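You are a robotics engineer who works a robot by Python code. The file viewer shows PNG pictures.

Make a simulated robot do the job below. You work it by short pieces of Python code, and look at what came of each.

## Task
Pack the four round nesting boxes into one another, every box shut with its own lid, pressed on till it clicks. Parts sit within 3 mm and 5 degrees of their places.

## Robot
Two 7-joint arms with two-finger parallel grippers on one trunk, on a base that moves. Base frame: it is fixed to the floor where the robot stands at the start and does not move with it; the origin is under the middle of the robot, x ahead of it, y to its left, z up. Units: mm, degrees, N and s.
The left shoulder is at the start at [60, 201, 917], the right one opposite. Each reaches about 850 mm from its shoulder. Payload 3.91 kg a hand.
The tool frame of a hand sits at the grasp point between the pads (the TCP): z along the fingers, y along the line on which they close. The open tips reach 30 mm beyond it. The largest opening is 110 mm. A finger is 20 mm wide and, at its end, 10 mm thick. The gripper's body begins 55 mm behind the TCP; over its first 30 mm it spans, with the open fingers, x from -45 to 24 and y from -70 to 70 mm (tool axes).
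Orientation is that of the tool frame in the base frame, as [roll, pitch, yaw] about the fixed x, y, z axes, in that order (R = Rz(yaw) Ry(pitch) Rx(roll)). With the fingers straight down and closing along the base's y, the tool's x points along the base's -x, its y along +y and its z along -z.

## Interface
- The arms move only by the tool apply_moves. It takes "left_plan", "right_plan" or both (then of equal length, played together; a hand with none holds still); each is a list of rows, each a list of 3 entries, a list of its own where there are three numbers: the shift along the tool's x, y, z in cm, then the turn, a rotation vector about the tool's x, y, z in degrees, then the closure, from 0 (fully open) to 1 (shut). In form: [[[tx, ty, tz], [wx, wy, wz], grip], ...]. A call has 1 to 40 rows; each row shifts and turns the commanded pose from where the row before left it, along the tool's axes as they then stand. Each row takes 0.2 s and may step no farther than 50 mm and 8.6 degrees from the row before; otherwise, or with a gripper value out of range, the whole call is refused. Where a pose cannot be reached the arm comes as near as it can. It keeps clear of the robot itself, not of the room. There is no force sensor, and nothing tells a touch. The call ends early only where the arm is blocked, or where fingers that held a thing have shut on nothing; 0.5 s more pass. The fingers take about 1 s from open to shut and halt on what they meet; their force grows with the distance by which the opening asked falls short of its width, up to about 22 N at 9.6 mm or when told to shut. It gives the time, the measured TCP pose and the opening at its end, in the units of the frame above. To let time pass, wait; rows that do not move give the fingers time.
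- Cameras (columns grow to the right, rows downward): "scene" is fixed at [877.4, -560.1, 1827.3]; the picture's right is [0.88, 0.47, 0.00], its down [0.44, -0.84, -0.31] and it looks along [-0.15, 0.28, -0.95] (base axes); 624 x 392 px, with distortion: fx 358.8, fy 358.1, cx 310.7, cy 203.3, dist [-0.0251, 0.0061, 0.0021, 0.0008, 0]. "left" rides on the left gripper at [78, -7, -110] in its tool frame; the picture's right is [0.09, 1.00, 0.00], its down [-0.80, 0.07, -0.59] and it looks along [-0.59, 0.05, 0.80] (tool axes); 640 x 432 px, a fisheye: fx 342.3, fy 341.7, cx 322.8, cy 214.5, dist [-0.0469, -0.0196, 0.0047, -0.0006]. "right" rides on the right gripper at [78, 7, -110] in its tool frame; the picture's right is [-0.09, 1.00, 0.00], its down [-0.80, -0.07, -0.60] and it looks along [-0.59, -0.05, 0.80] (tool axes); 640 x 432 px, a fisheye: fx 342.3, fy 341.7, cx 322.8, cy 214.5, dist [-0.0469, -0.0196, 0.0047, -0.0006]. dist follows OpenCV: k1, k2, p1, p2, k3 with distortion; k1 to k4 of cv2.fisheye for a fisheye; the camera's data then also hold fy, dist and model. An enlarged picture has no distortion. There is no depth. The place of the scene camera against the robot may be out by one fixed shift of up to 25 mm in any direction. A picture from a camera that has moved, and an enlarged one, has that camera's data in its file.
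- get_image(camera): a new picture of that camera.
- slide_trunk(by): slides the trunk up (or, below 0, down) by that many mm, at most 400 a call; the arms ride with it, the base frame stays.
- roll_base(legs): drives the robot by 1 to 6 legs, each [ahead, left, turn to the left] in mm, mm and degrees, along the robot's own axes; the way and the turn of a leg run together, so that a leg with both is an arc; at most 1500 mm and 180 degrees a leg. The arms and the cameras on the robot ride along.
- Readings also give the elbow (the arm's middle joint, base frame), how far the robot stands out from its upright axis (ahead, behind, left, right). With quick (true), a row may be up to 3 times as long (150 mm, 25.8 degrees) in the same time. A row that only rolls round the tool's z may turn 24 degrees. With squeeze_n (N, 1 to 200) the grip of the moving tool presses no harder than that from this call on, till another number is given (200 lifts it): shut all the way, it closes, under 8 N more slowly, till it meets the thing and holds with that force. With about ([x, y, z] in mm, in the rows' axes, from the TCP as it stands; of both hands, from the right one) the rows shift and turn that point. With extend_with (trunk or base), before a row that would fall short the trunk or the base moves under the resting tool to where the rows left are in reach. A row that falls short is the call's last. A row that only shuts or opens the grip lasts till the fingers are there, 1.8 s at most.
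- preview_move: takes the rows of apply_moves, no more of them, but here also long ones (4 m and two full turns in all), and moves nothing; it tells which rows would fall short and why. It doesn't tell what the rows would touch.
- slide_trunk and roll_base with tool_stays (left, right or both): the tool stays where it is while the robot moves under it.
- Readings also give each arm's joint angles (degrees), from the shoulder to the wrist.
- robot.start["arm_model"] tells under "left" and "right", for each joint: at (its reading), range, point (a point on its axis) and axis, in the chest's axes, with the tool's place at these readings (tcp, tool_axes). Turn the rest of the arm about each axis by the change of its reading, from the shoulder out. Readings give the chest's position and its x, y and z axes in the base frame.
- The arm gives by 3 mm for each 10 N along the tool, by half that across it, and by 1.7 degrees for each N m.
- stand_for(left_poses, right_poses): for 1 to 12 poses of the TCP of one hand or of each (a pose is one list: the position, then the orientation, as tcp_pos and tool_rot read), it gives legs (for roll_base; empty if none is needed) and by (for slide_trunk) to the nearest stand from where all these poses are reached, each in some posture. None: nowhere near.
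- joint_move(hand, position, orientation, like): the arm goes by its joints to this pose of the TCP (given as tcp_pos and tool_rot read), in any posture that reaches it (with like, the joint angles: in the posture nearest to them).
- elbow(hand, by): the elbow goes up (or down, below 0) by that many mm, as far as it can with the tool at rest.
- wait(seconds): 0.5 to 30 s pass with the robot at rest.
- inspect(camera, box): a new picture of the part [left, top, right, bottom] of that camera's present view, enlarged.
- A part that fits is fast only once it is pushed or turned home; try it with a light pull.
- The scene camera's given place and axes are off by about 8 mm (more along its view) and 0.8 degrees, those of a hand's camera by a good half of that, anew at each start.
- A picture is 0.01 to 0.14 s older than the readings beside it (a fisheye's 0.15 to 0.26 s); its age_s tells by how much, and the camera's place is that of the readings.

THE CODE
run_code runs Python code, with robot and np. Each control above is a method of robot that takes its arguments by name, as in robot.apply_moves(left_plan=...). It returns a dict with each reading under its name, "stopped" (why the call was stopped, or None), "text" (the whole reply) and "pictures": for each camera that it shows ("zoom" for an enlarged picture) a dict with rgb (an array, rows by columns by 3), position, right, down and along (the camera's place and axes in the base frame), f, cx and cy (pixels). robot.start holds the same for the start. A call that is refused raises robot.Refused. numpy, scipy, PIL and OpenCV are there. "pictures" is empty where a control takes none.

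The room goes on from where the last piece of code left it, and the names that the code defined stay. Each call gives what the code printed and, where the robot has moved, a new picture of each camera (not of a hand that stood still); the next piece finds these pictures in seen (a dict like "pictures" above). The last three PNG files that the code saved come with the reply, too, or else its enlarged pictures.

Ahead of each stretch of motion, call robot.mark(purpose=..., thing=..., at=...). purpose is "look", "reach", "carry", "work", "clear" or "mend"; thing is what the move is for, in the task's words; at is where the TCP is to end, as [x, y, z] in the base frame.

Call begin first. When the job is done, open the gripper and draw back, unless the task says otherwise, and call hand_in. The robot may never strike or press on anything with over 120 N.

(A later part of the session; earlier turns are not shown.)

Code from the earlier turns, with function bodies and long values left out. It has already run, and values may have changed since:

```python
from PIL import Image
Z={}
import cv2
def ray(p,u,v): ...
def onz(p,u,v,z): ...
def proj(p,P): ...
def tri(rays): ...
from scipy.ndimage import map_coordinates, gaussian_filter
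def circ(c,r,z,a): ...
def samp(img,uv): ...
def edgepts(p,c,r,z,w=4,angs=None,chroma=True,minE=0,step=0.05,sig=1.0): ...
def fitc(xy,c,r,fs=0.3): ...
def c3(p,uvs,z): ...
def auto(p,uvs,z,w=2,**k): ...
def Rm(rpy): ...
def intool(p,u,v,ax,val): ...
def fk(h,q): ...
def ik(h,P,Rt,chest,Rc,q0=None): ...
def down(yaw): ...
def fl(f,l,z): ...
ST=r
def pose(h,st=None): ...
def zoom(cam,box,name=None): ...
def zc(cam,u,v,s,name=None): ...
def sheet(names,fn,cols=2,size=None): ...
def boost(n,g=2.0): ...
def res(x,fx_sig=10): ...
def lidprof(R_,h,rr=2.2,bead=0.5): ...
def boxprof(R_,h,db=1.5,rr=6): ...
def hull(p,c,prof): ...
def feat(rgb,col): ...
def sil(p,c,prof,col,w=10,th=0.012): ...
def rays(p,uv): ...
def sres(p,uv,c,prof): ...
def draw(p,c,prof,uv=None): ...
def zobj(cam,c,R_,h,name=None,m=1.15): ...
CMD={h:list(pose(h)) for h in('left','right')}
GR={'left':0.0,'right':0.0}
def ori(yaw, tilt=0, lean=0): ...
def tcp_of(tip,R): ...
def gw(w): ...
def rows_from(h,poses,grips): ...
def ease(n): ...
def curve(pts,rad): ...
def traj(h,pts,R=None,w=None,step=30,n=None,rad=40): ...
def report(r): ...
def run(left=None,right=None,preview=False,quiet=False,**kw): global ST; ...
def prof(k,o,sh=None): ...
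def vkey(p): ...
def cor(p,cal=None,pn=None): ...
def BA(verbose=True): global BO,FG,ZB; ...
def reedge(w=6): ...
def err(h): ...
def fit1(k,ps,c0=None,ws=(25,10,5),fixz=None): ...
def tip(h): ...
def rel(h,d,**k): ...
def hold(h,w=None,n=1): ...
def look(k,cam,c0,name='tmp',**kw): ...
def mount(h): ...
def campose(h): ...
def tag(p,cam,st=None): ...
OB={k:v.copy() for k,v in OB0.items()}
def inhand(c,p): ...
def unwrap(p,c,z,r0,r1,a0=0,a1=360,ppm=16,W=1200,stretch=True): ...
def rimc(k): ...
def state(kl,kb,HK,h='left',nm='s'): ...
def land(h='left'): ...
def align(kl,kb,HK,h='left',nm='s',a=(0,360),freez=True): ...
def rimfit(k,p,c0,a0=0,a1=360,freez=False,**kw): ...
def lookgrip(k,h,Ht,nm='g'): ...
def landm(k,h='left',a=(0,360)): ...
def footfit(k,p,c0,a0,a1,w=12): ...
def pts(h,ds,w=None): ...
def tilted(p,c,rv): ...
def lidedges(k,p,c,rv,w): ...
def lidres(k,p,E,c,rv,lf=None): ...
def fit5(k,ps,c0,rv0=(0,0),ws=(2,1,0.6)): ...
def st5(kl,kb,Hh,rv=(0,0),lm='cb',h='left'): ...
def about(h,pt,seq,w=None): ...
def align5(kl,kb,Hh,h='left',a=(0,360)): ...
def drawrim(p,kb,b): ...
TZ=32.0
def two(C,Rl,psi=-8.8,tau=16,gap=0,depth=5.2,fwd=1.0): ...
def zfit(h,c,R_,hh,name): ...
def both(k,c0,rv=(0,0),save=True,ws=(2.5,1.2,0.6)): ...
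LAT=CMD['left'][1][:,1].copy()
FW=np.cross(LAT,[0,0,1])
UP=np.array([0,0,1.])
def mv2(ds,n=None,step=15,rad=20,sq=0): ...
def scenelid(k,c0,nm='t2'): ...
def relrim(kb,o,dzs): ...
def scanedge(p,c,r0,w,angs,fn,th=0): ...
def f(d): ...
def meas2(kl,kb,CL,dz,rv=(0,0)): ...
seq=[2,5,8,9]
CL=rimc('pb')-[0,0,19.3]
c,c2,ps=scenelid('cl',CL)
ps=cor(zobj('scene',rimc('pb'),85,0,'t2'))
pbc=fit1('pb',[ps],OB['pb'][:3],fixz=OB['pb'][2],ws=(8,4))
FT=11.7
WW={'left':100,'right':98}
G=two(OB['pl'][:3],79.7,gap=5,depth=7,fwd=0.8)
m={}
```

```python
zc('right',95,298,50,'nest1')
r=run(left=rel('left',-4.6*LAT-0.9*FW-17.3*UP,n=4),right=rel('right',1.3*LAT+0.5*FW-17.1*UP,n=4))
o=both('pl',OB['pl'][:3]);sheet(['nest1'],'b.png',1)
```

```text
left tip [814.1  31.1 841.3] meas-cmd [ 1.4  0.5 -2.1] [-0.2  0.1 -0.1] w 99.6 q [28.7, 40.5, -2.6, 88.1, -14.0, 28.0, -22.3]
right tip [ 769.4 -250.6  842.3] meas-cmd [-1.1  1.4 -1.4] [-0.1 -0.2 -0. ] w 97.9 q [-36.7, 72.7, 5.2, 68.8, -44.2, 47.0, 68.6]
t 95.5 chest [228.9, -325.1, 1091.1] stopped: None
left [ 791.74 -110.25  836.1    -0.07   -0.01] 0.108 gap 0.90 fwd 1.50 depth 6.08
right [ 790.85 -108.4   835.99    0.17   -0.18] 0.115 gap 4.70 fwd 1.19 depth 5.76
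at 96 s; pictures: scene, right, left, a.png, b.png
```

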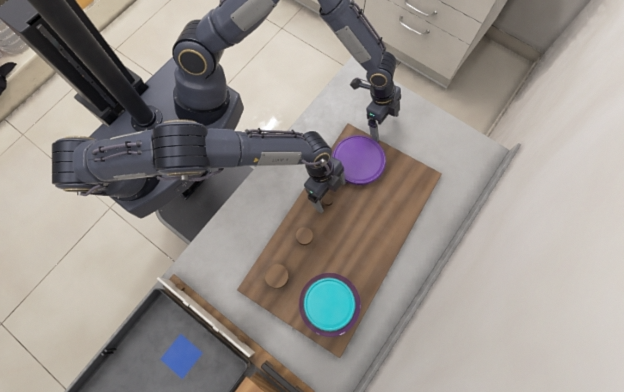

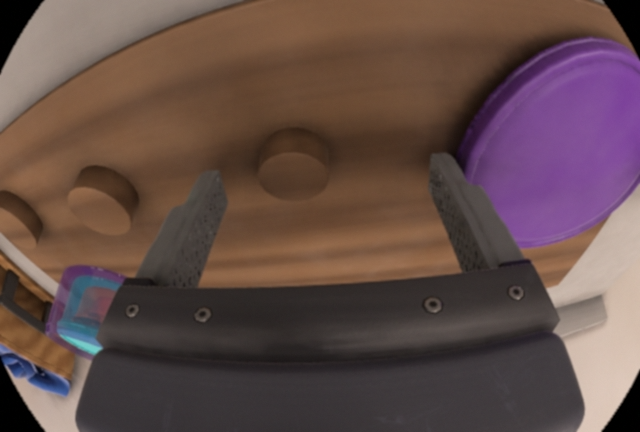

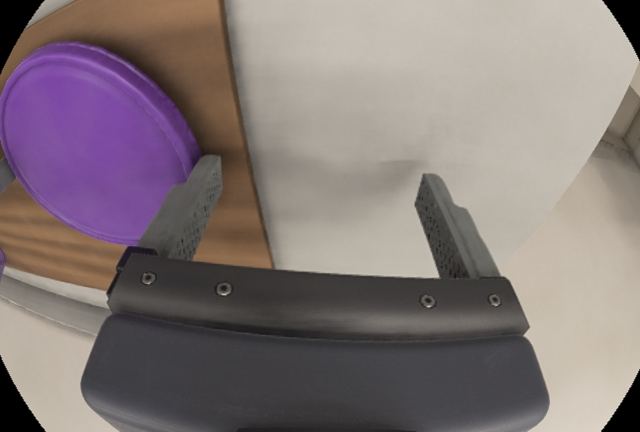

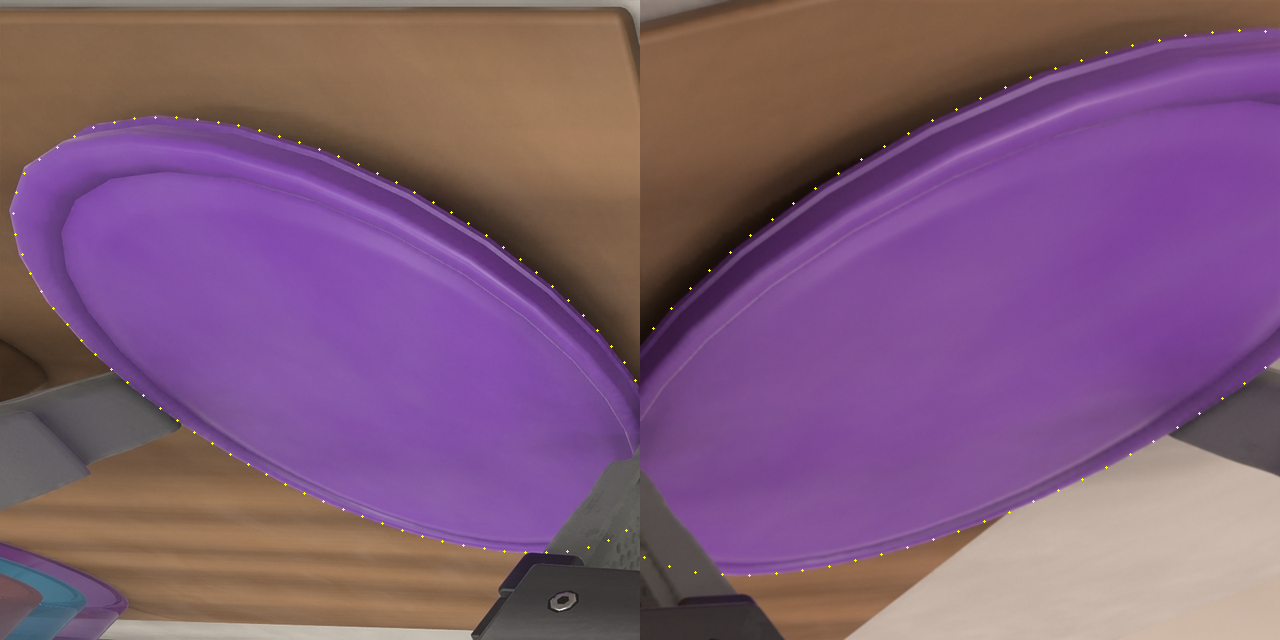

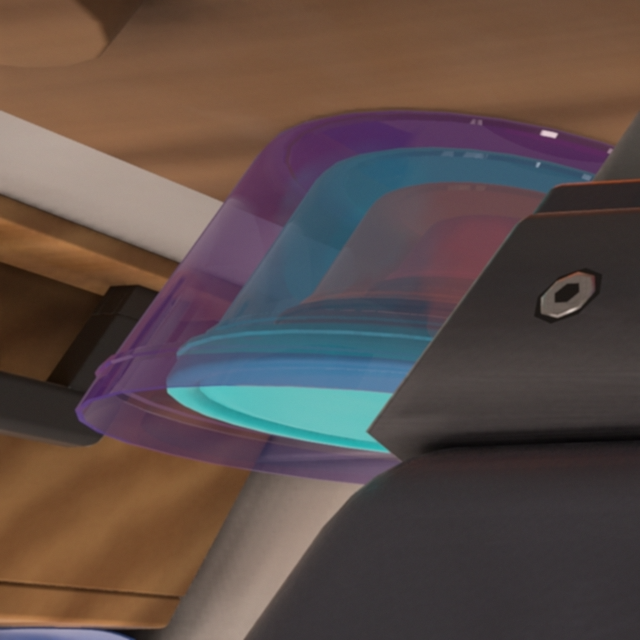

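```python
def nestcheck(p,C,fn,scale=2):
    c=fit1('pb',[p],C,fixz=C[2],ws=(10,5))[0];print('purple',c-C)
    im=p['rgb'].astype(float);lab=cv2.cvtColor(p['rgb'],cv2.COLOR_RGB2LAB).astype(float)
    sm=gaussian_filter(im,(1,1,0));im=np.clip(sm+4*(sm-gaussian_filter(im,(14,14,0))),0,255).astype(np.uint8)
    im=cv2.resize(im,None,fx=scale,fy=scale,interpolation=cv2.INTER_CUBIC)
    for i,k in enumerate(('pb','cb','ob','kb')):
        q,_=hull(p,c+[0,0,3.0*i],prof(k,OB[k]))
        for a in q: cv2.circle(im,(int(round((a[0]+.5)*scale-.5)),int(round((a[1]+.5)*scale-.5))),1,(255,255,0),-1)
    print('px per mm',scale*p['f']/np.linalg.norm(p['position']-c));Image.fromarray(im).save(fn);return c
nestcheck(cor(Z['nest1'],pn={}),OB['pb'][:3],'a.png')
```

```text
purple [ 0.88 -2.79  0.  ]
px per mm 4.464695767274842
at 96 s; pictures: a.png
```

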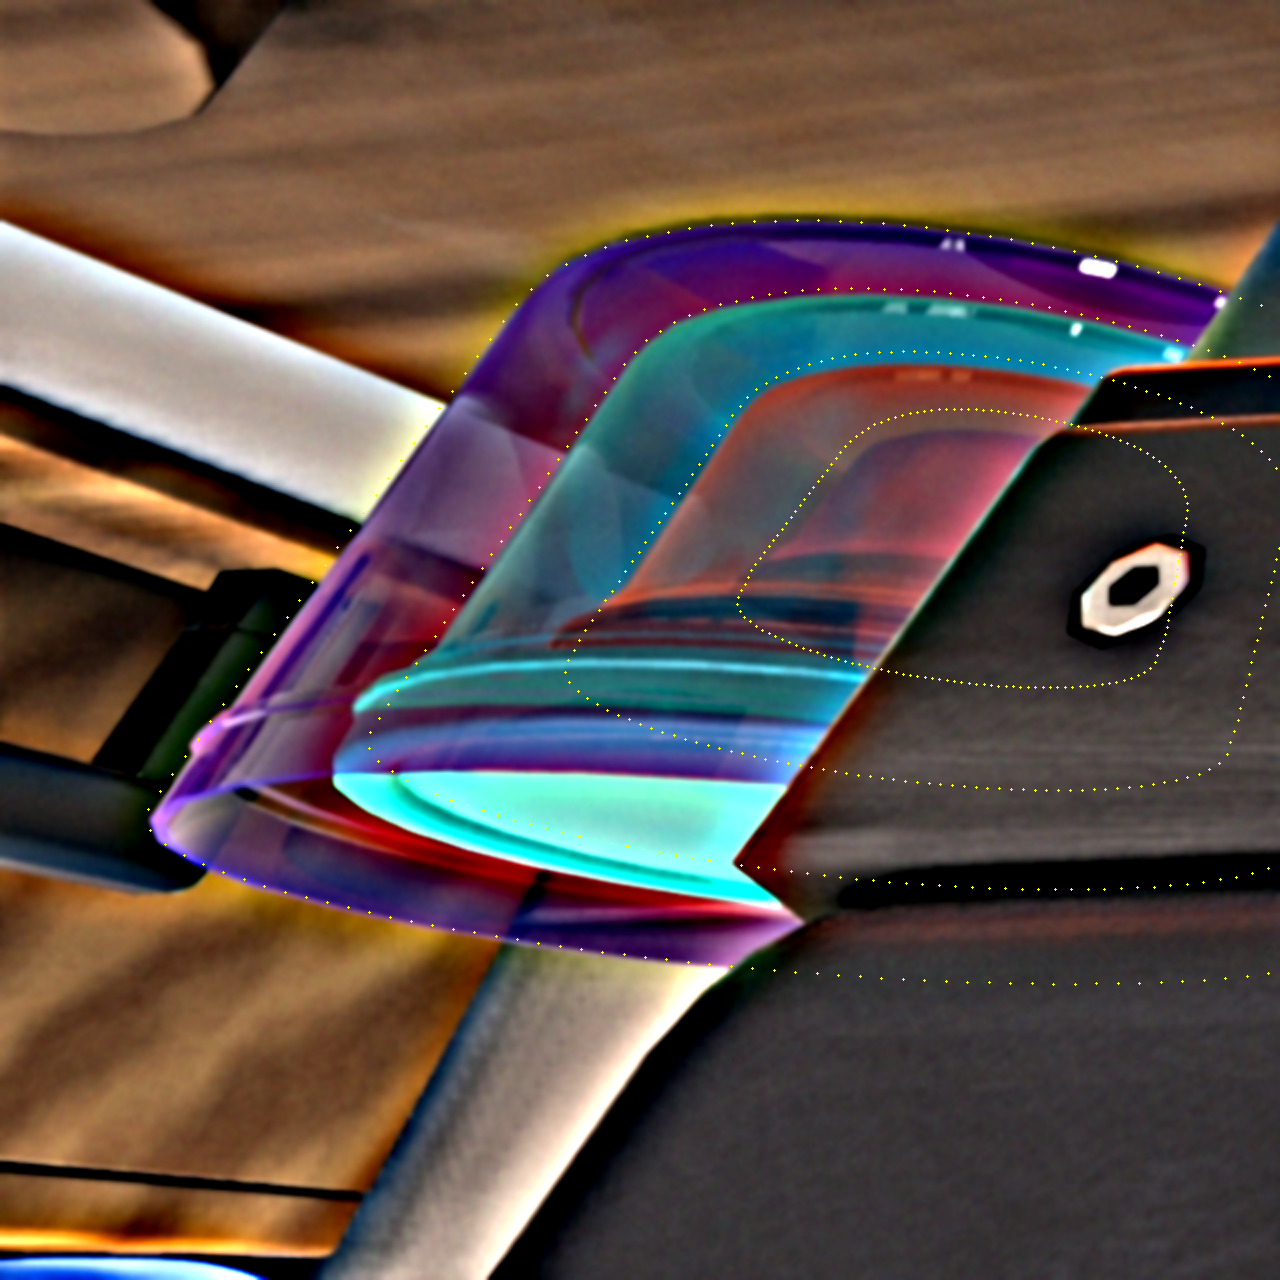

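```python
zc('right',88,310,50,'nest2')
r=run(left=rel('left',-7.6*LAT-0.5*UP,n=4),right=rel('right',10.0*LAT-0.5*UP,n=4))
o=both('pl',OB['pl'][:3])
if r['left_grip_width']<98.4 and r['right_grip_width']<96.6 and max(abs(o['left']['x'][3:]))<1:
    D=rimc('pb')-OB['pl'][:3]
    robot.mark(purpose='carry',thing='lid of the largest (purple) box',at=(CMD['right'][0]+D).round().tolist())
    r=run(**mv2([[0,0,10]],n=3));PL=OB['pl'][:3]+[0,0,10]
    o=both('pl',PL)
```

```text
left tip [813.7  28.9 842.7] meas-cmd [ 2.1  5.6 -0.3] [ 0.2 -0.1 -0.1] w 98.0 q [27.8, 40.3, -3.3, 88.8, -14.4, 27.3, -21.4]
right tip [ 773.  -246.   841.2] meas-cmd [ 1.1 -3.6 -2. ] [-0.5 -0.1 -0.5] w 95.9 q [-37.1, 74.0, 5.3, 66.6, -43.8, 48.2, 68.5]
t 96.5 chest [228.4, -325.3, 1091.3] stopped: None
left [ 792.26 -110.76  837.84    0.49   -0.1 ] 0.121 gap -0.07 fwd 0.07 depth 6.30
right [ 794.48 -109.49  837.6     0.67   -0.38] 0.113 gap 0.48 fwd 1.61 depth 8.17
left tip [813.5  28.2 851.7] meas-cmd [ 1.9  4.8 -1.3] [ 0.4 -0.1  0. ] w 97.8 q [27.2, 39.1, -3.5, 89.0, -14.5, 28.3, -21.0]
right tip [ 773.6 -246.9  851.3] meas-cmd [ 1.8 -4.2 -1.9] [-1.1  0.1 -0.5] w 96.0 q [-37.4, 73.4, 5.4, 66.1, -43.4, 49.7, 68.0]
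t 97.6 chest [228.9, -325.1, 1091.1] stopped: None
left [ 792.89 -109.35  845.81    1.13   -0.01] 0.105 gap -0.77 fwd -0.18 depth 5.64
right [ 793.06 -109.18  845.31    1.08   -0.18] 0.11 gap -0.23 fwd 2.73 depth 9.14
at 98 s; pictures: scene, right, left, a.png
```

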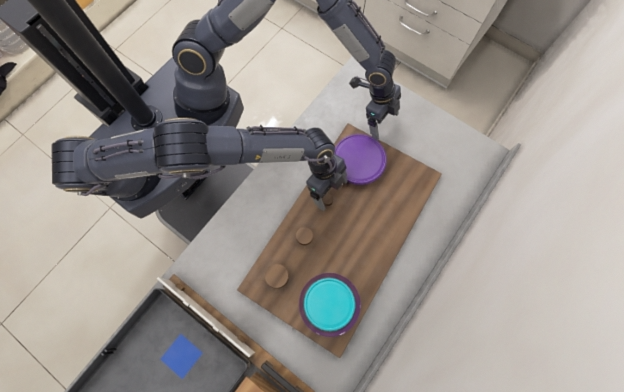

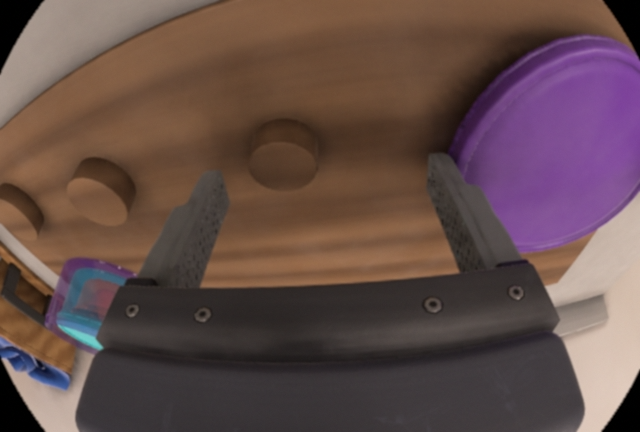

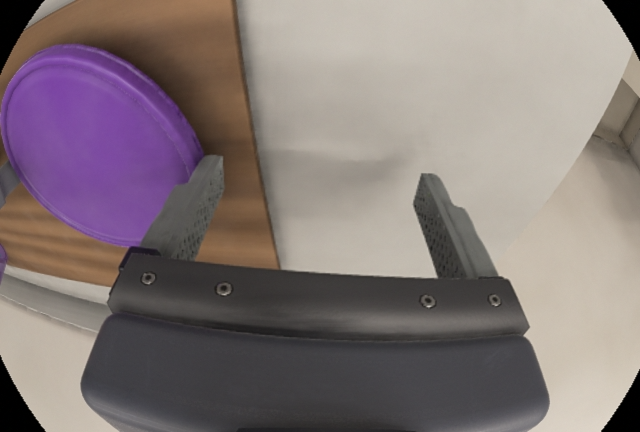

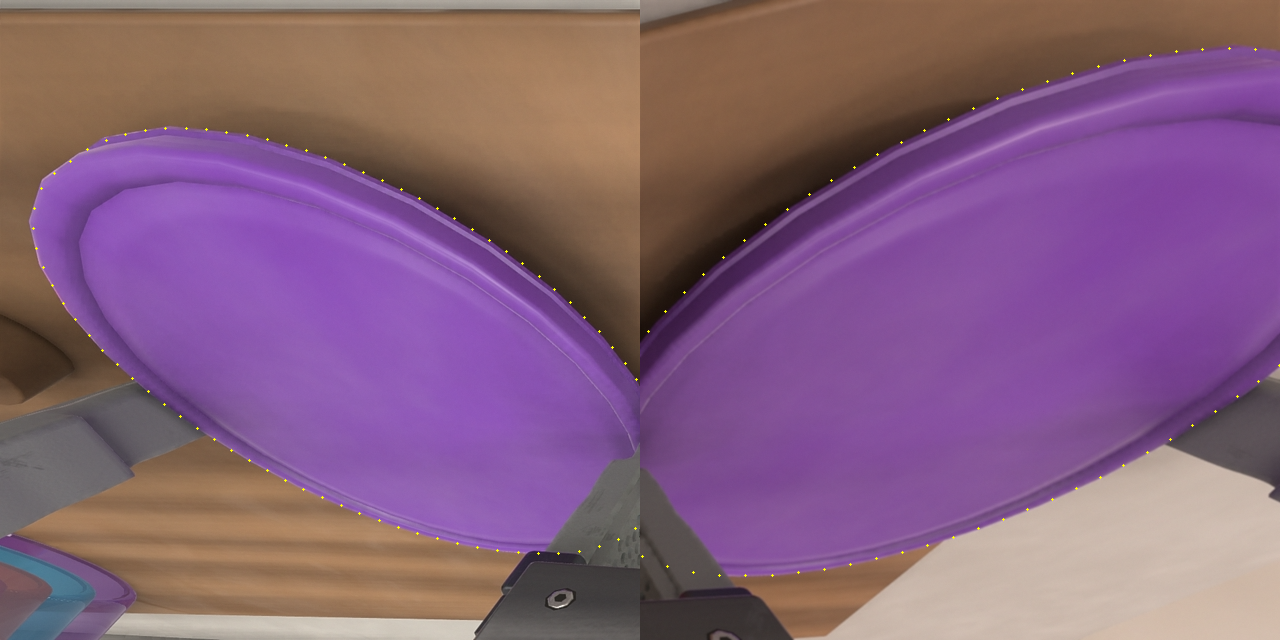

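```python
PL=np.array([792.0,-109.5,847.0]);tg=rimc('pb')+[0,0,9];D=tg-PL+[1.0,1.5,0];hh=928-PL[2];u=np.r_[D[:2],0]/np.linalg.norm(D[:2])
m=mv2([[0,0,22],u*90+hh*UP,[D[0],D[1],hh],D],step=16,rad=22);n=len(m['left'][0])
for h,sg in(('left',-1),('right',1)):
    m[h]=([(p+sg*UP*1.1*min(1,(i+1)/8),R_) for i,(p,R_) in enumerate(m[h][0])],m[h][1])
run(**m,preview=True);r=run(**m);PL=tg
o=both('pl',PL)
c,c2,ps=scenelid('pl',PL);print('scene lid',c,c2,'box-lid',OB['pb'][:2]-c2);sheet([draw(ps,c,prof('pl',OB['pl']))],'b.png',1)
```

```text
every row is in reach
left tip [ 927.8 -390.3  917. ] meas-cmd [ 1.8  2.2 -1.7] [ 0.5  0.  -0.1] w 98.1 q [-19.6, 68.7, -9.6, 45.7, -17.8, 56.9, 22.5]
right tip [ 886.  -664.7  921.5] meas-cmd [-0.3 -6.1  0.3] [-0.8 -0.1 -0.6] w 95.9 q [5.7, 58.1, 11.9, 54.4, -37.1, 55.6, 14.8]
t 104.0 chest [227.6, -329.0, 1092.0] stopped: None
left [ 905.64 -524.87  917.87   -0.3     0.3 ] 0.131 gap -3.62 fwd 2.36 depth 11.98
right [ 906.45 -526.58  914.64   -0.77    0.08] 0.102 gap 0.78 fwd 0.99 depth 5.32
scene lid [ 905.08 -528.26  913.81] [ 905.1  -528.26] box-lid [0.28 1.26]
at 104 s; pictures: scene, right, left, a.png, b.png
```

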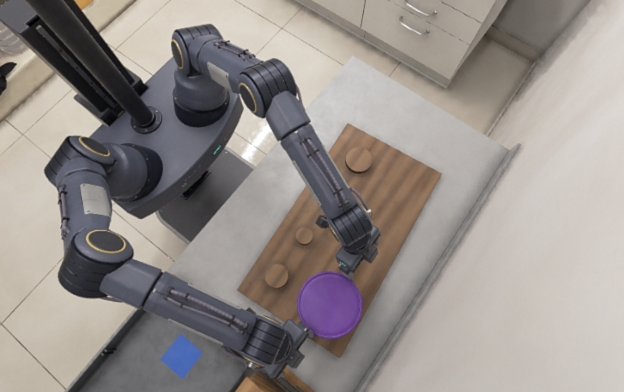

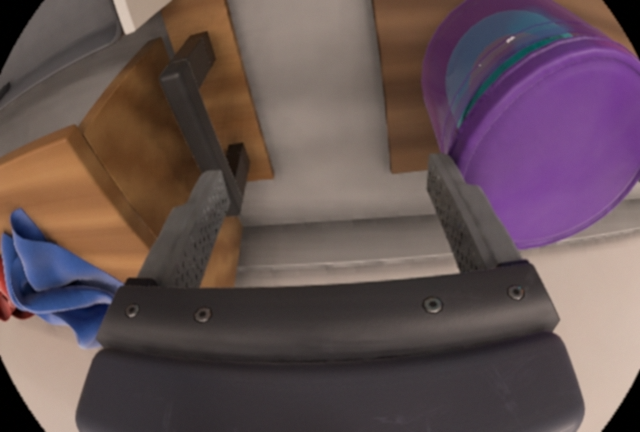

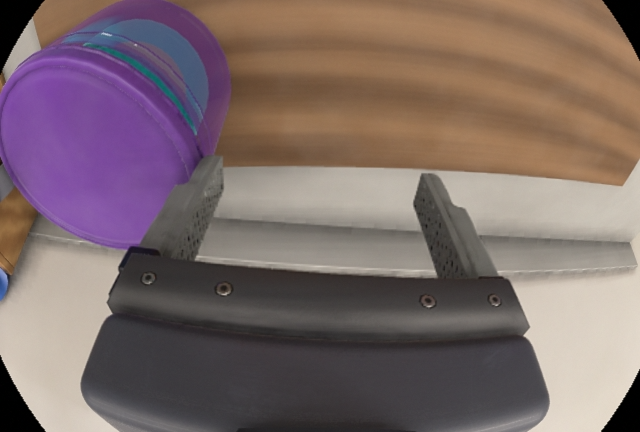

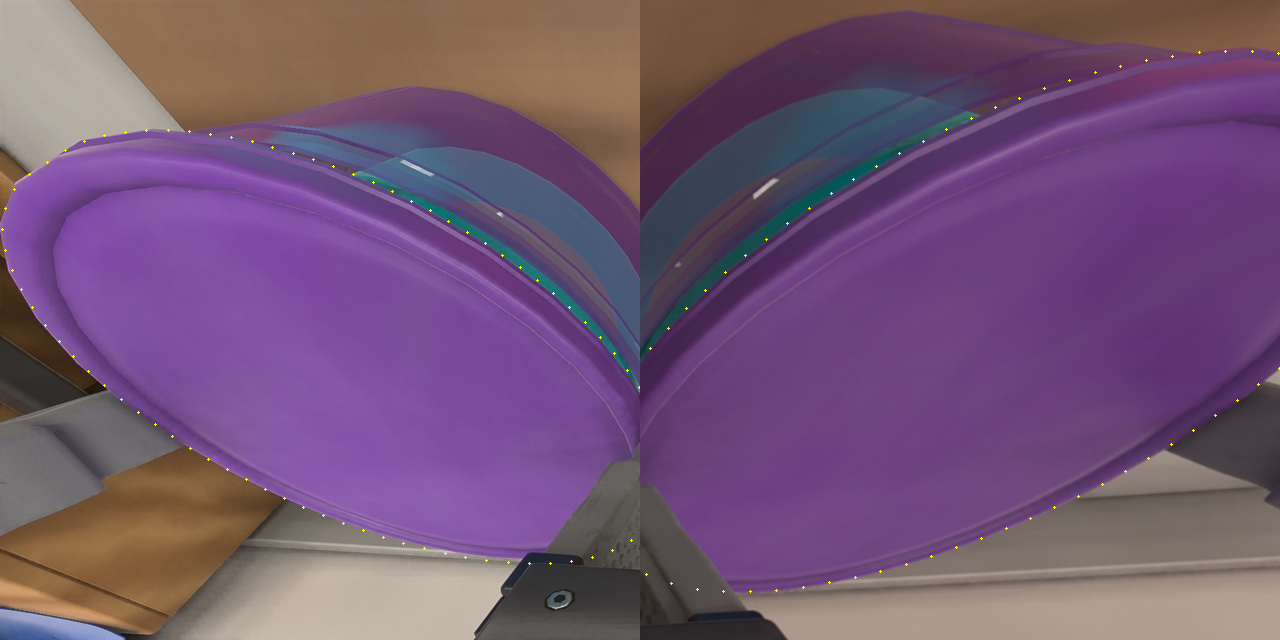

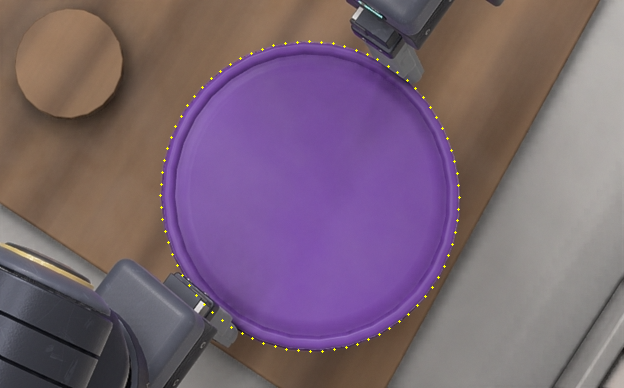

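```python
def both(k,c0,rv=(0,0),save=True,ws=(3,2,1.2,0.6)):
    ims=[];out={}
    for h,sg in(('left',-1),('right',1)):
        p=cor(zfit(h,c0,OB[k][3],10,'b'+h[0]),pn={})
        x,m=min((fit5(k,[p],np.array(c0)+[0,0,dz],rv,ws=ws) for dz in(-2,0,2)),key=lambda t:t[1])
        back=p['T']+p['R']@[0,sg*(ST[h+'_grip_width']/2+FT),TZ];lat=CMD[h][1][:,1];fw=np.cross(lat,[0,0,1]);d=x[:3]-back
        out[h]=dict(x=x,gap=sg*(d@lat)-OB[k][3],fwd=-d@fw,depth=d[2]+10.1,p=p,ih=inhand(x[:3],p))
        print(h,x,m,'gap %.2f fwd %.2f depth %.2f'%(out[h]['gap'],out[h]['fwd'],out[h]['depth']));ims.append(draw(tilted(p,x[:3],x[3:]),x[:3],prof(k,OB[k])))
    if save: sheet(ims,'a.png')
    return out
r=run(left=rel('left',[0.3,1.1,-4.4],n=4),right=rel('right',[0.3,1.1,-6.6],n=4));PL=rimc('pb')+[0,0,3.3]
o=both('pl',PL)
c,c2,ps=scenelid('pl',PL);print('scene lid',c,c2,'box-lid',OB['pb'][:2]-c2)
```

```text
left tip [ 928.7 -388.6  913.9] meas-cmd [ 2.4  2.8 -0.4] [ 0.5  0.  -0.1] w 98.2 q [-19.4, 68.8, -9.6, 46.0, -17.8, 56.3, 22.5]
right tip [ 885.1 -663.   913.6] meas-cmd [-1.4 -5.6 -1. ] [-0.8  0.  -0.5] w 96.0 q [5.8, 58.6, 11.7, 54.8, -37.3, 54.7, 15.1]
t 105.0 chest [227.6, -329.0, 1092.0] stopped: None
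left [ 908.03 -527.57  908.29   -0.35    0.07] 0.105 gap 0.91 fwd 0.38 depth 6.23
right [ 905.73 -525.69  908.43    0.3    -0.15] 0.097 gap 1.25 fwd 1.16 depth 6.70
scene lid [ 905.11 -526.5   908.11] [ 905.13 -526.51] box-lid [ 0.25 -0.5 ]
at 105 s; pictures: scene, right, left, a.png
```

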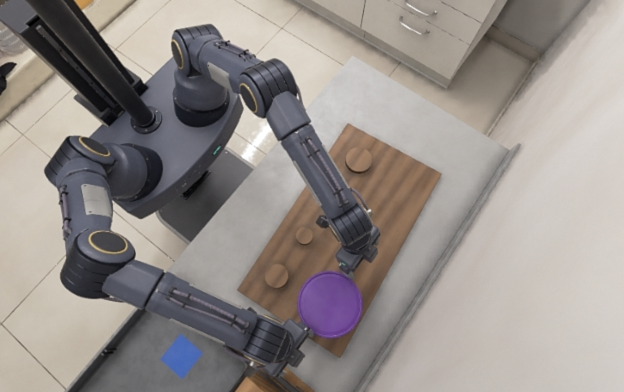

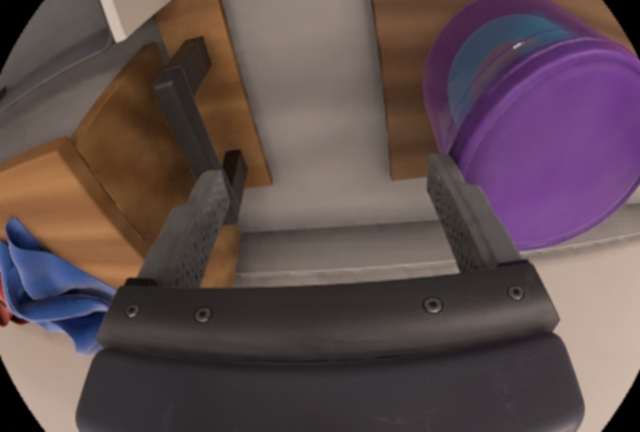

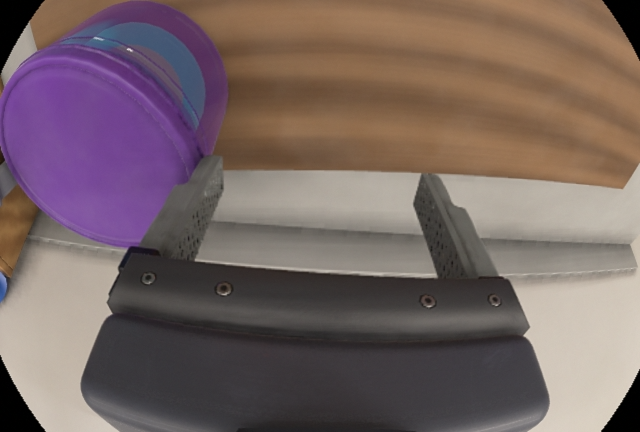

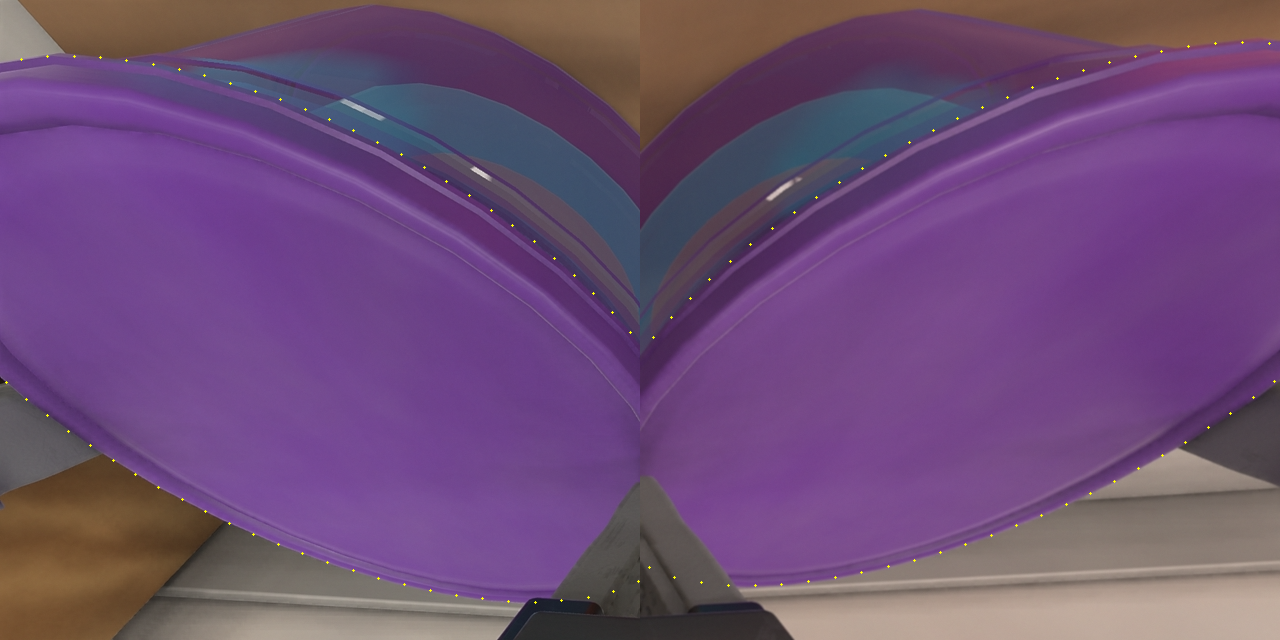

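```python
r=run(**mv2([[0.15,-0.5,-2],[0.15,-0.5,-6.2]],n=5,rad=1));PL=rimc('pb')+[0,0,-2]
o=both('pl',PL)
c,c2,ps=scenelid('pl',PL);print('scene lid',c,c2,'box-lid',OB['pb'][:2]-c2)
```

```text
left tip [ 927.2 -388.8  907.5] meas-cmd [ 0.8  3.1 -0.6] [ 0.5  0.  -0.1] w 98.0 q [-19.4, 69.3, -9.7, 46.3, -17.9, 55.6, 22.7]
right tip [ 885.4 -664.   907.5] meas-cmd [-1.3 -6.1 -0.9] [-0.8  0.  -0.6] w 95.8 q [5.9, 59.4, 11.5, 54.5, -37.4, 54.2, 15.1]
t 106.2 chest [227.7, -329.0, 1092.0] stopped: None
left [ 906.25 -526.03  904.61    0.36   -0.57] 0.115 gap -1.92 fwd 1.52 depth 9.19
right [ 908.   -526.89  900.52    0.08    0.06] 0.108 gap 0.58 fwd 1.09 depth 7.16
scene lid [ 905.29 -527.08  902.81] [ 905.29 -527.04] box-lid [0.08 0.03]
at 106 s; pictures: scene, right, left, a.png
```

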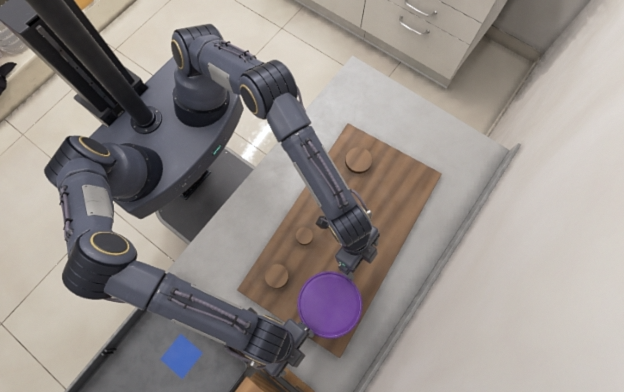

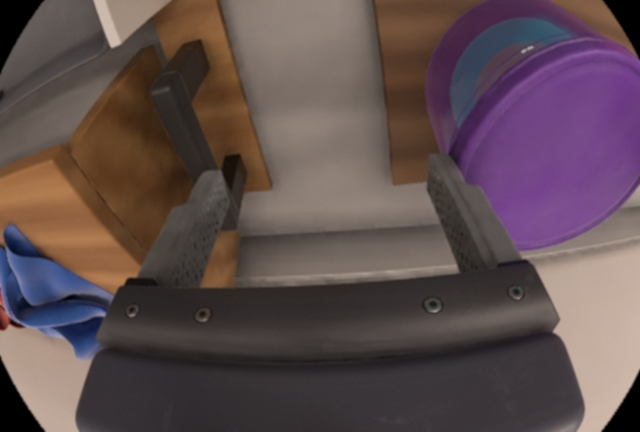

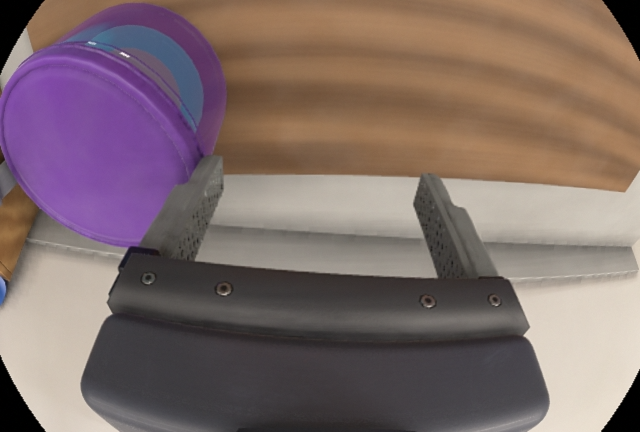

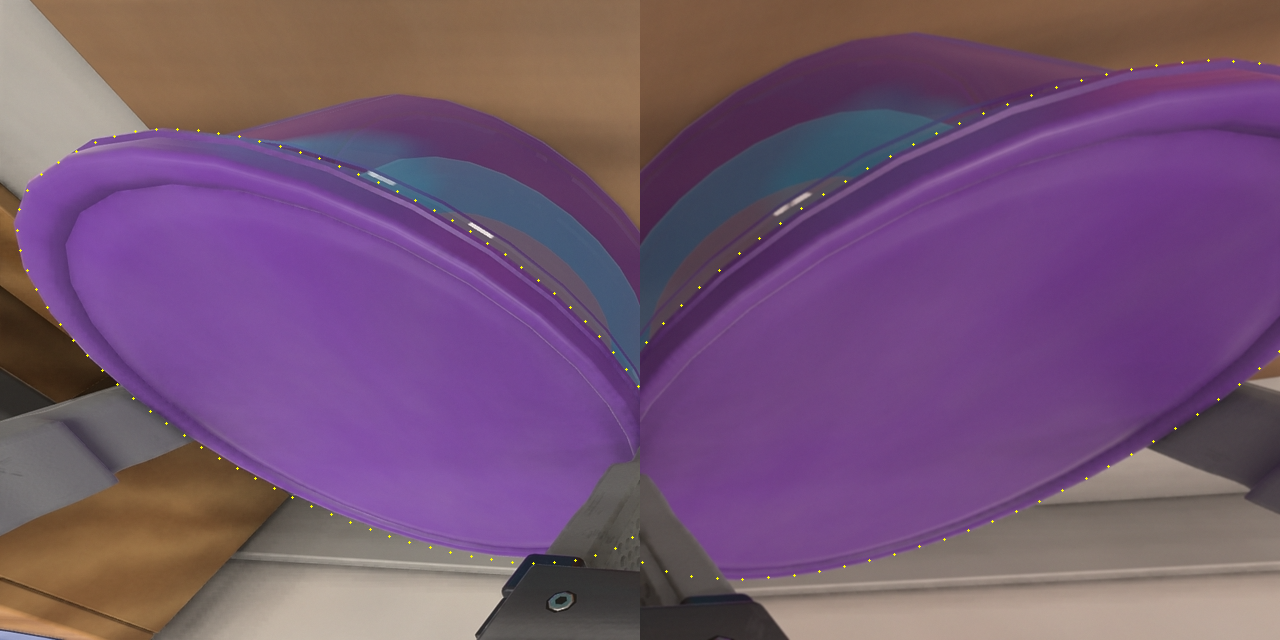

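```python
robot.mark(purpose='work',thing='lid of the largest (purple) box',at=(CMD['right'][0]+[0,0,-3]).round().tolist())
seq=[(1.5,0.3),(3.2,1.5),(4.5,4),(4.5,6.5),(4.5,9),(4.5,10)]
r=run(left=pts('left',[-s_*LAT-d_*UP for s_,d_ in seq]),right=pts('right',[s_*LAT-d_*UP for s_,d_ in seq]));PL=rimc('pb')+[0,0,-6]
o=meas2('pl','pb',PL,-6);Z['p_fl'],Z['p_fr']=Z['fl'],Z['fr'];IM0={h:robot.get_image(camera=h)['pictures'][h]['rgb'] for h in o}
zc('left',150,60,58,'pp_l');zc('right',500,60,58,'pp_r')
```

```text
left tip [ 927.3 -389.9  902.3] meas-cmd [1.6 6.6 4.1] [ 0.2 -0.1 -0.1] w 95.8 q [-19.0, 70.0, -9.5, 45.9, -17.7, 55.0, 22.7]
right tip [ 885.5 -662.7  902.7] meas-cmd [-2.1 -9.2  4.3] [-0.6 -0.4 -0.9] w 94.2 q [6.0, 59.9, 11.3, 54.6, -37.4, 53.2, 15.5]
t 107.7 chest [228.2, -327.9, 1092.3] stopped: None
left [ 907.53 -528.41  898.8    -0.38    0.07] 0.129 gap 0.08 fwd 0.41 depth 6.90
right [ 906.01 -526.85  899.85    0.24   -1.  ] 0.113 gap -0.99 fwd 2.23 depth 9.57
scene lid [ 905.48 -527.04] foot 
left foot-lid [ -0.4    0.72 -74.08]
right foot-lid [ -0.98  -0.2  -74.08]
at 108 s; pictures: scene, right, left, a.png, b.png
```

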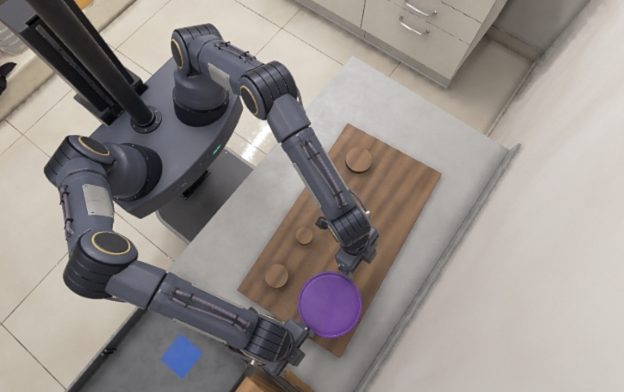

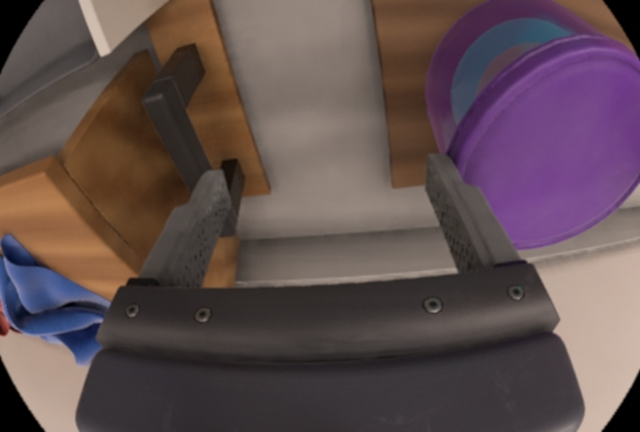

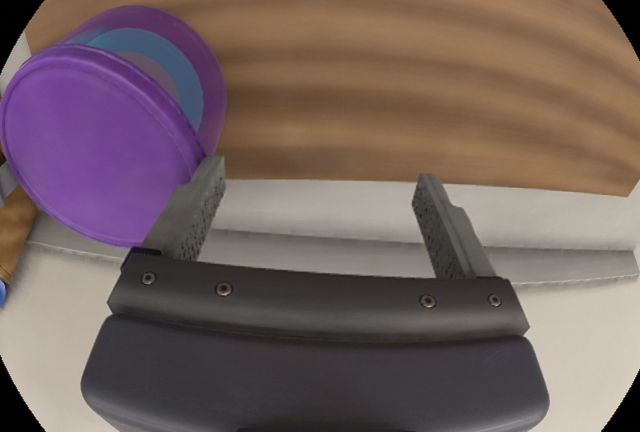

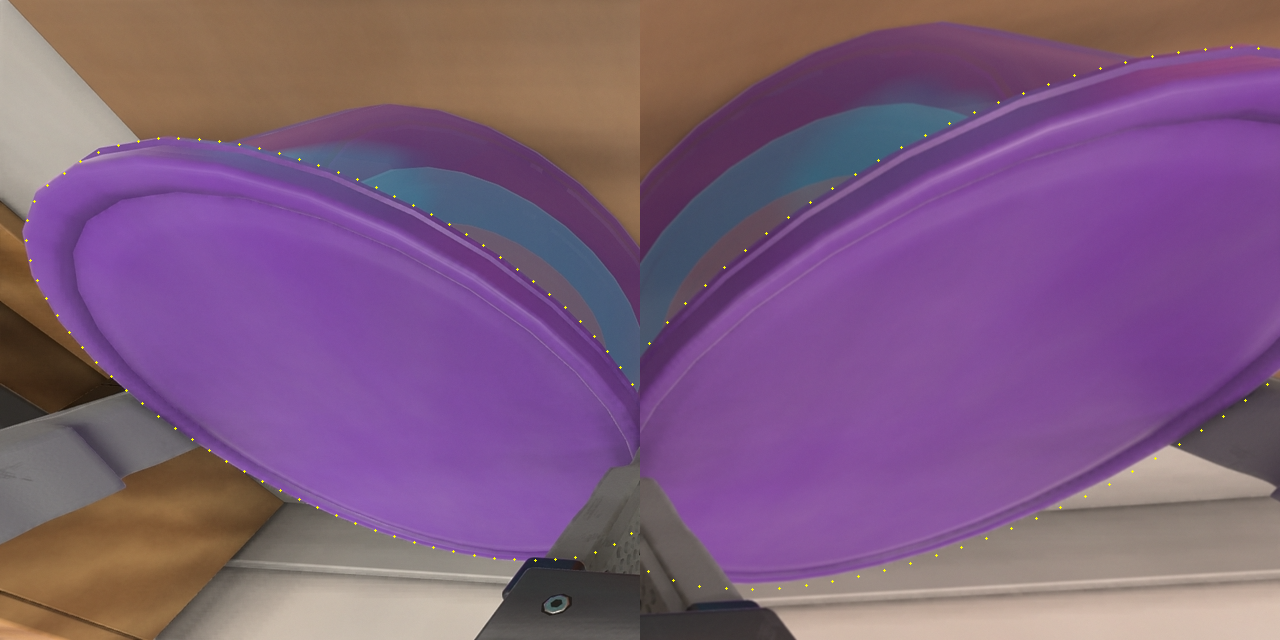

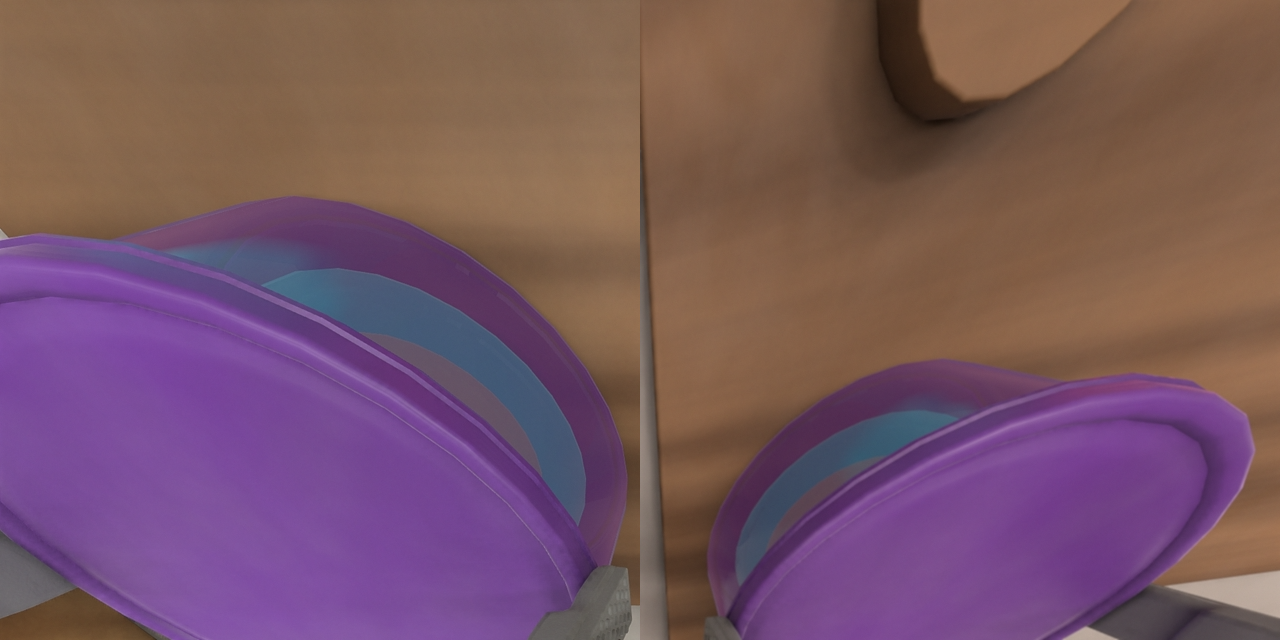

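```python
r=run(**mv2([[0,0,10.5]],n=5))
zc('left',150,60,58,'pq_l');zc('right',500,60,58,'pq_r');sheet(['pp_l','pp_r','pq_l','pq_r'],'a.png')
```

```text
left tip [ 927.3 -390.4  906.6] meas-cmd [ 1.6  5.6 -2.1] [ 1.1 -0.1 -0.1] w 97.1 q [-19.7, 69.6, -10.0, 46.0, -18.0, 55.9, 23.0]
right tip [ 886.4 -663.7  908.8] meas-cmd [-0.9 -9.9 -0.1] [-1.2  0.1 -0.8] w 94.8 q [5.4, 59.4, 10.9, 54.6, -37.6, 54.2, 15.7]
t 109.0 chest [228.7, -328.1, 1091.8] stopped: None
at 109 s; pictures: scene, right, left, a.png
```

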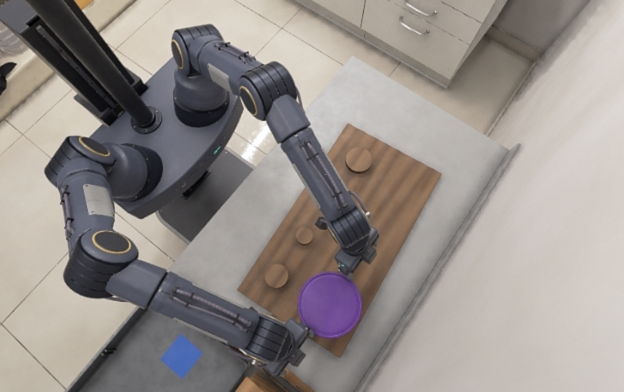

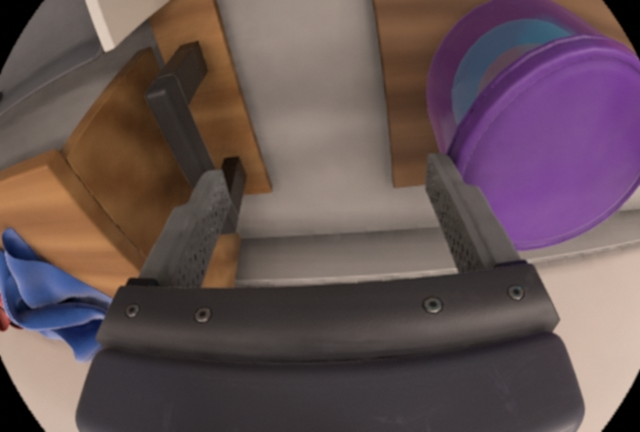

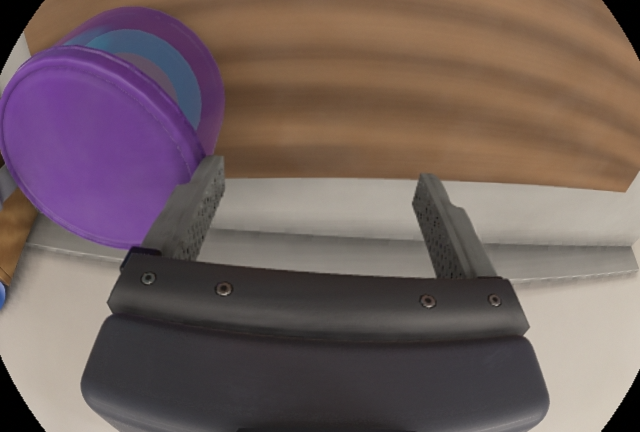

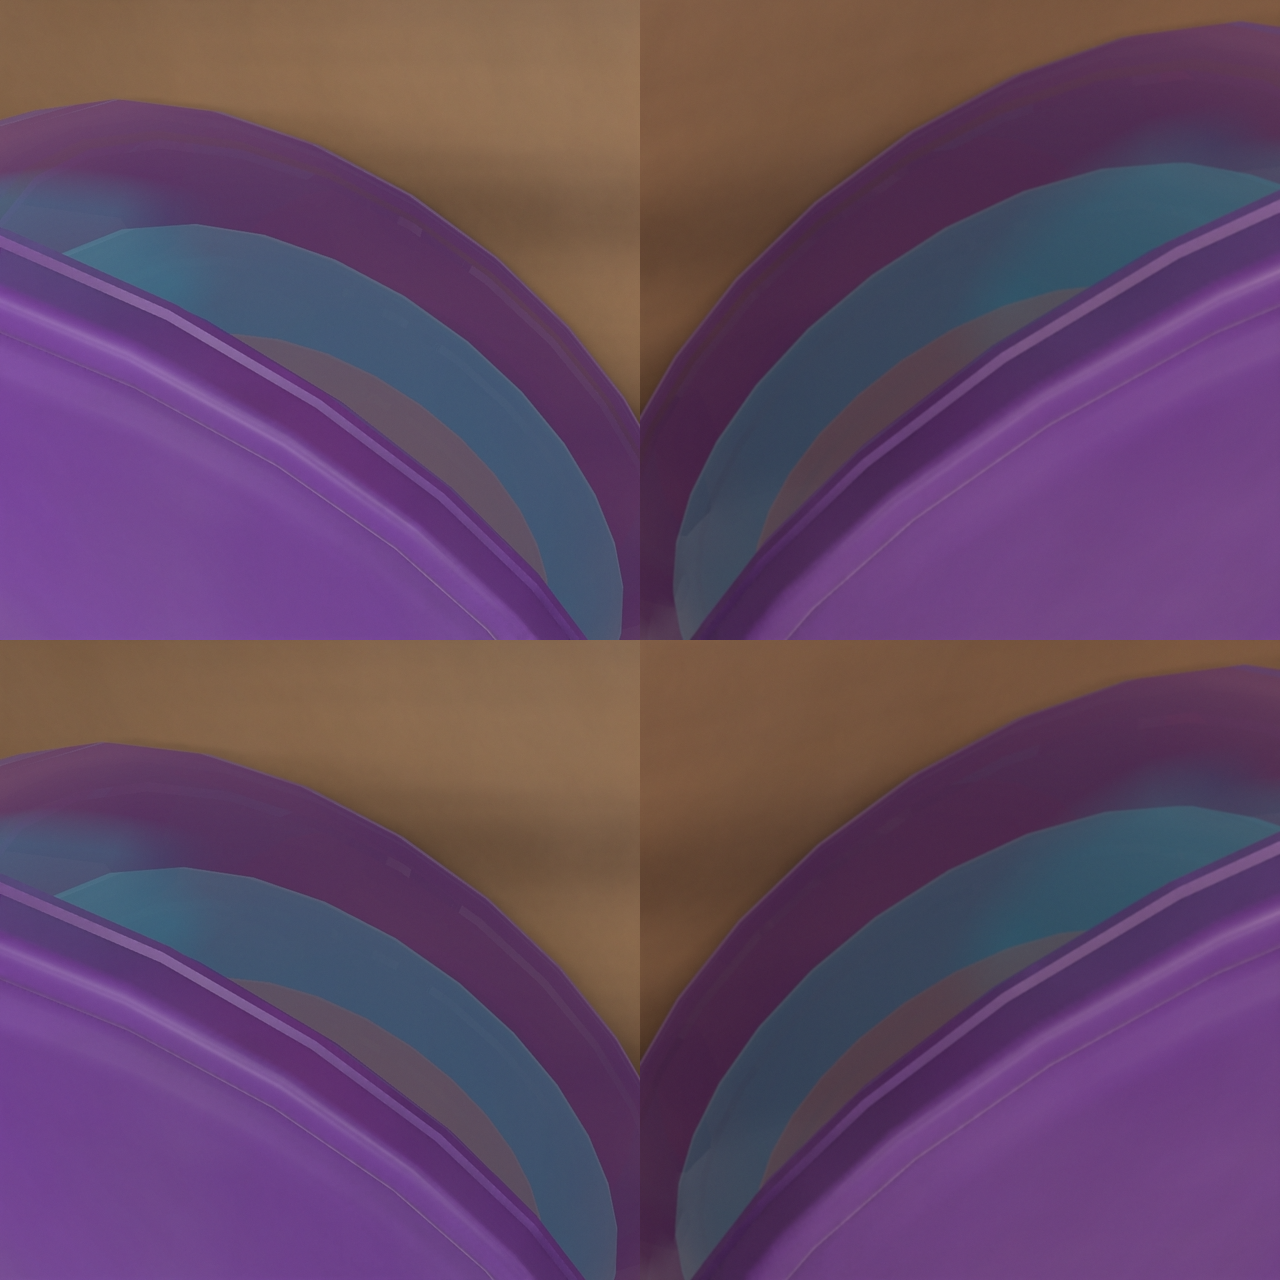

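```python
r=run(left=rel('left',[0,0,-5.6],n=4),right=rel('right',[0,0,-6.2],n=4))
robot.mark(purpose='clear',thing='largest (purple) box, shut',at=(CMD['right'][0]-8*LAT-170*FW+55*UP).round().tolist())
m={}
for h,sg in(('left',1),('right',-1)):
    P0,R_=CMD[h];first=[(P0+sg*s_*LAT,R_) for s_ in(3,7,12,17)]
    CMD[h]=list(first[-1]);t=traj(h,[P0+sg*18*LAT+40*UP,P0+sg*8*LAT-170*FW+55*UP],n=10,rad=18);CMD[h]=[P0,R_]
    m[h]=(first+t[0],[GR[h]]*14)
r=run(**m)
for h in m:
    full=cor(tag(robot.get_image(camera=h)['pictures'][h],h),pn={});uv=proj(full,[OB['pb'][:3]+[0,0,30]])[0];zc(h,uv[0],uv[1],85,'N'+h[0])
    nestcheck(cor(Z['N'+h[0]],pn={}),OB['pb'][:3],h+'.png')
```

```text
left tip [ 927.9 -390.8  903.6] meas-cmd [2.1 5.2 0.5] [ 1.  -0.2  0. ] w 96.6 q [-19.5, 69.9, -10.0, 46.0, -18.0, 55.5, 23.0]
right tip [ 886.5 -663.   905.2] meas-cmd [-0.9 -9.3  2.5] [-1.1 -0.  -1. ] w 94.6 q [5.5, 59.7, 10.8, 54.7, -37.6, 53.5, 15.8]
t 109.9 chest [228.3, -327.9, 1092.0] stopped: None
left tip [ 757.6 -363.4  955.9] meas-cmd [-1.3 -0.6 -2.1] [-0.2  0.1 -0.3] w 99.9 q [-33.4, 42.0, -14.2, 94.2, -23.7, 39.4, 38.2]
right tip [ 718.  -635.6  957.8] meas-cmd [-0.2 -0.5  0.1] [-0.1 -0.1 -0.2] w 97.6 q [6.4, 29.6, 9.8, 100.2, -39.7, 40.6, 27.1]
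t 113.9 chest [227.1, -328.3, 1091.9] stopped: None
purple [ 1.1  -0.32  0.  ]
px per mm 4.807402476220342
purple [-0.89  1.14  0.  ]
px per mm 4.873350955382591
at 114 s; pictures: scene, right, left, left.png, right.png
```

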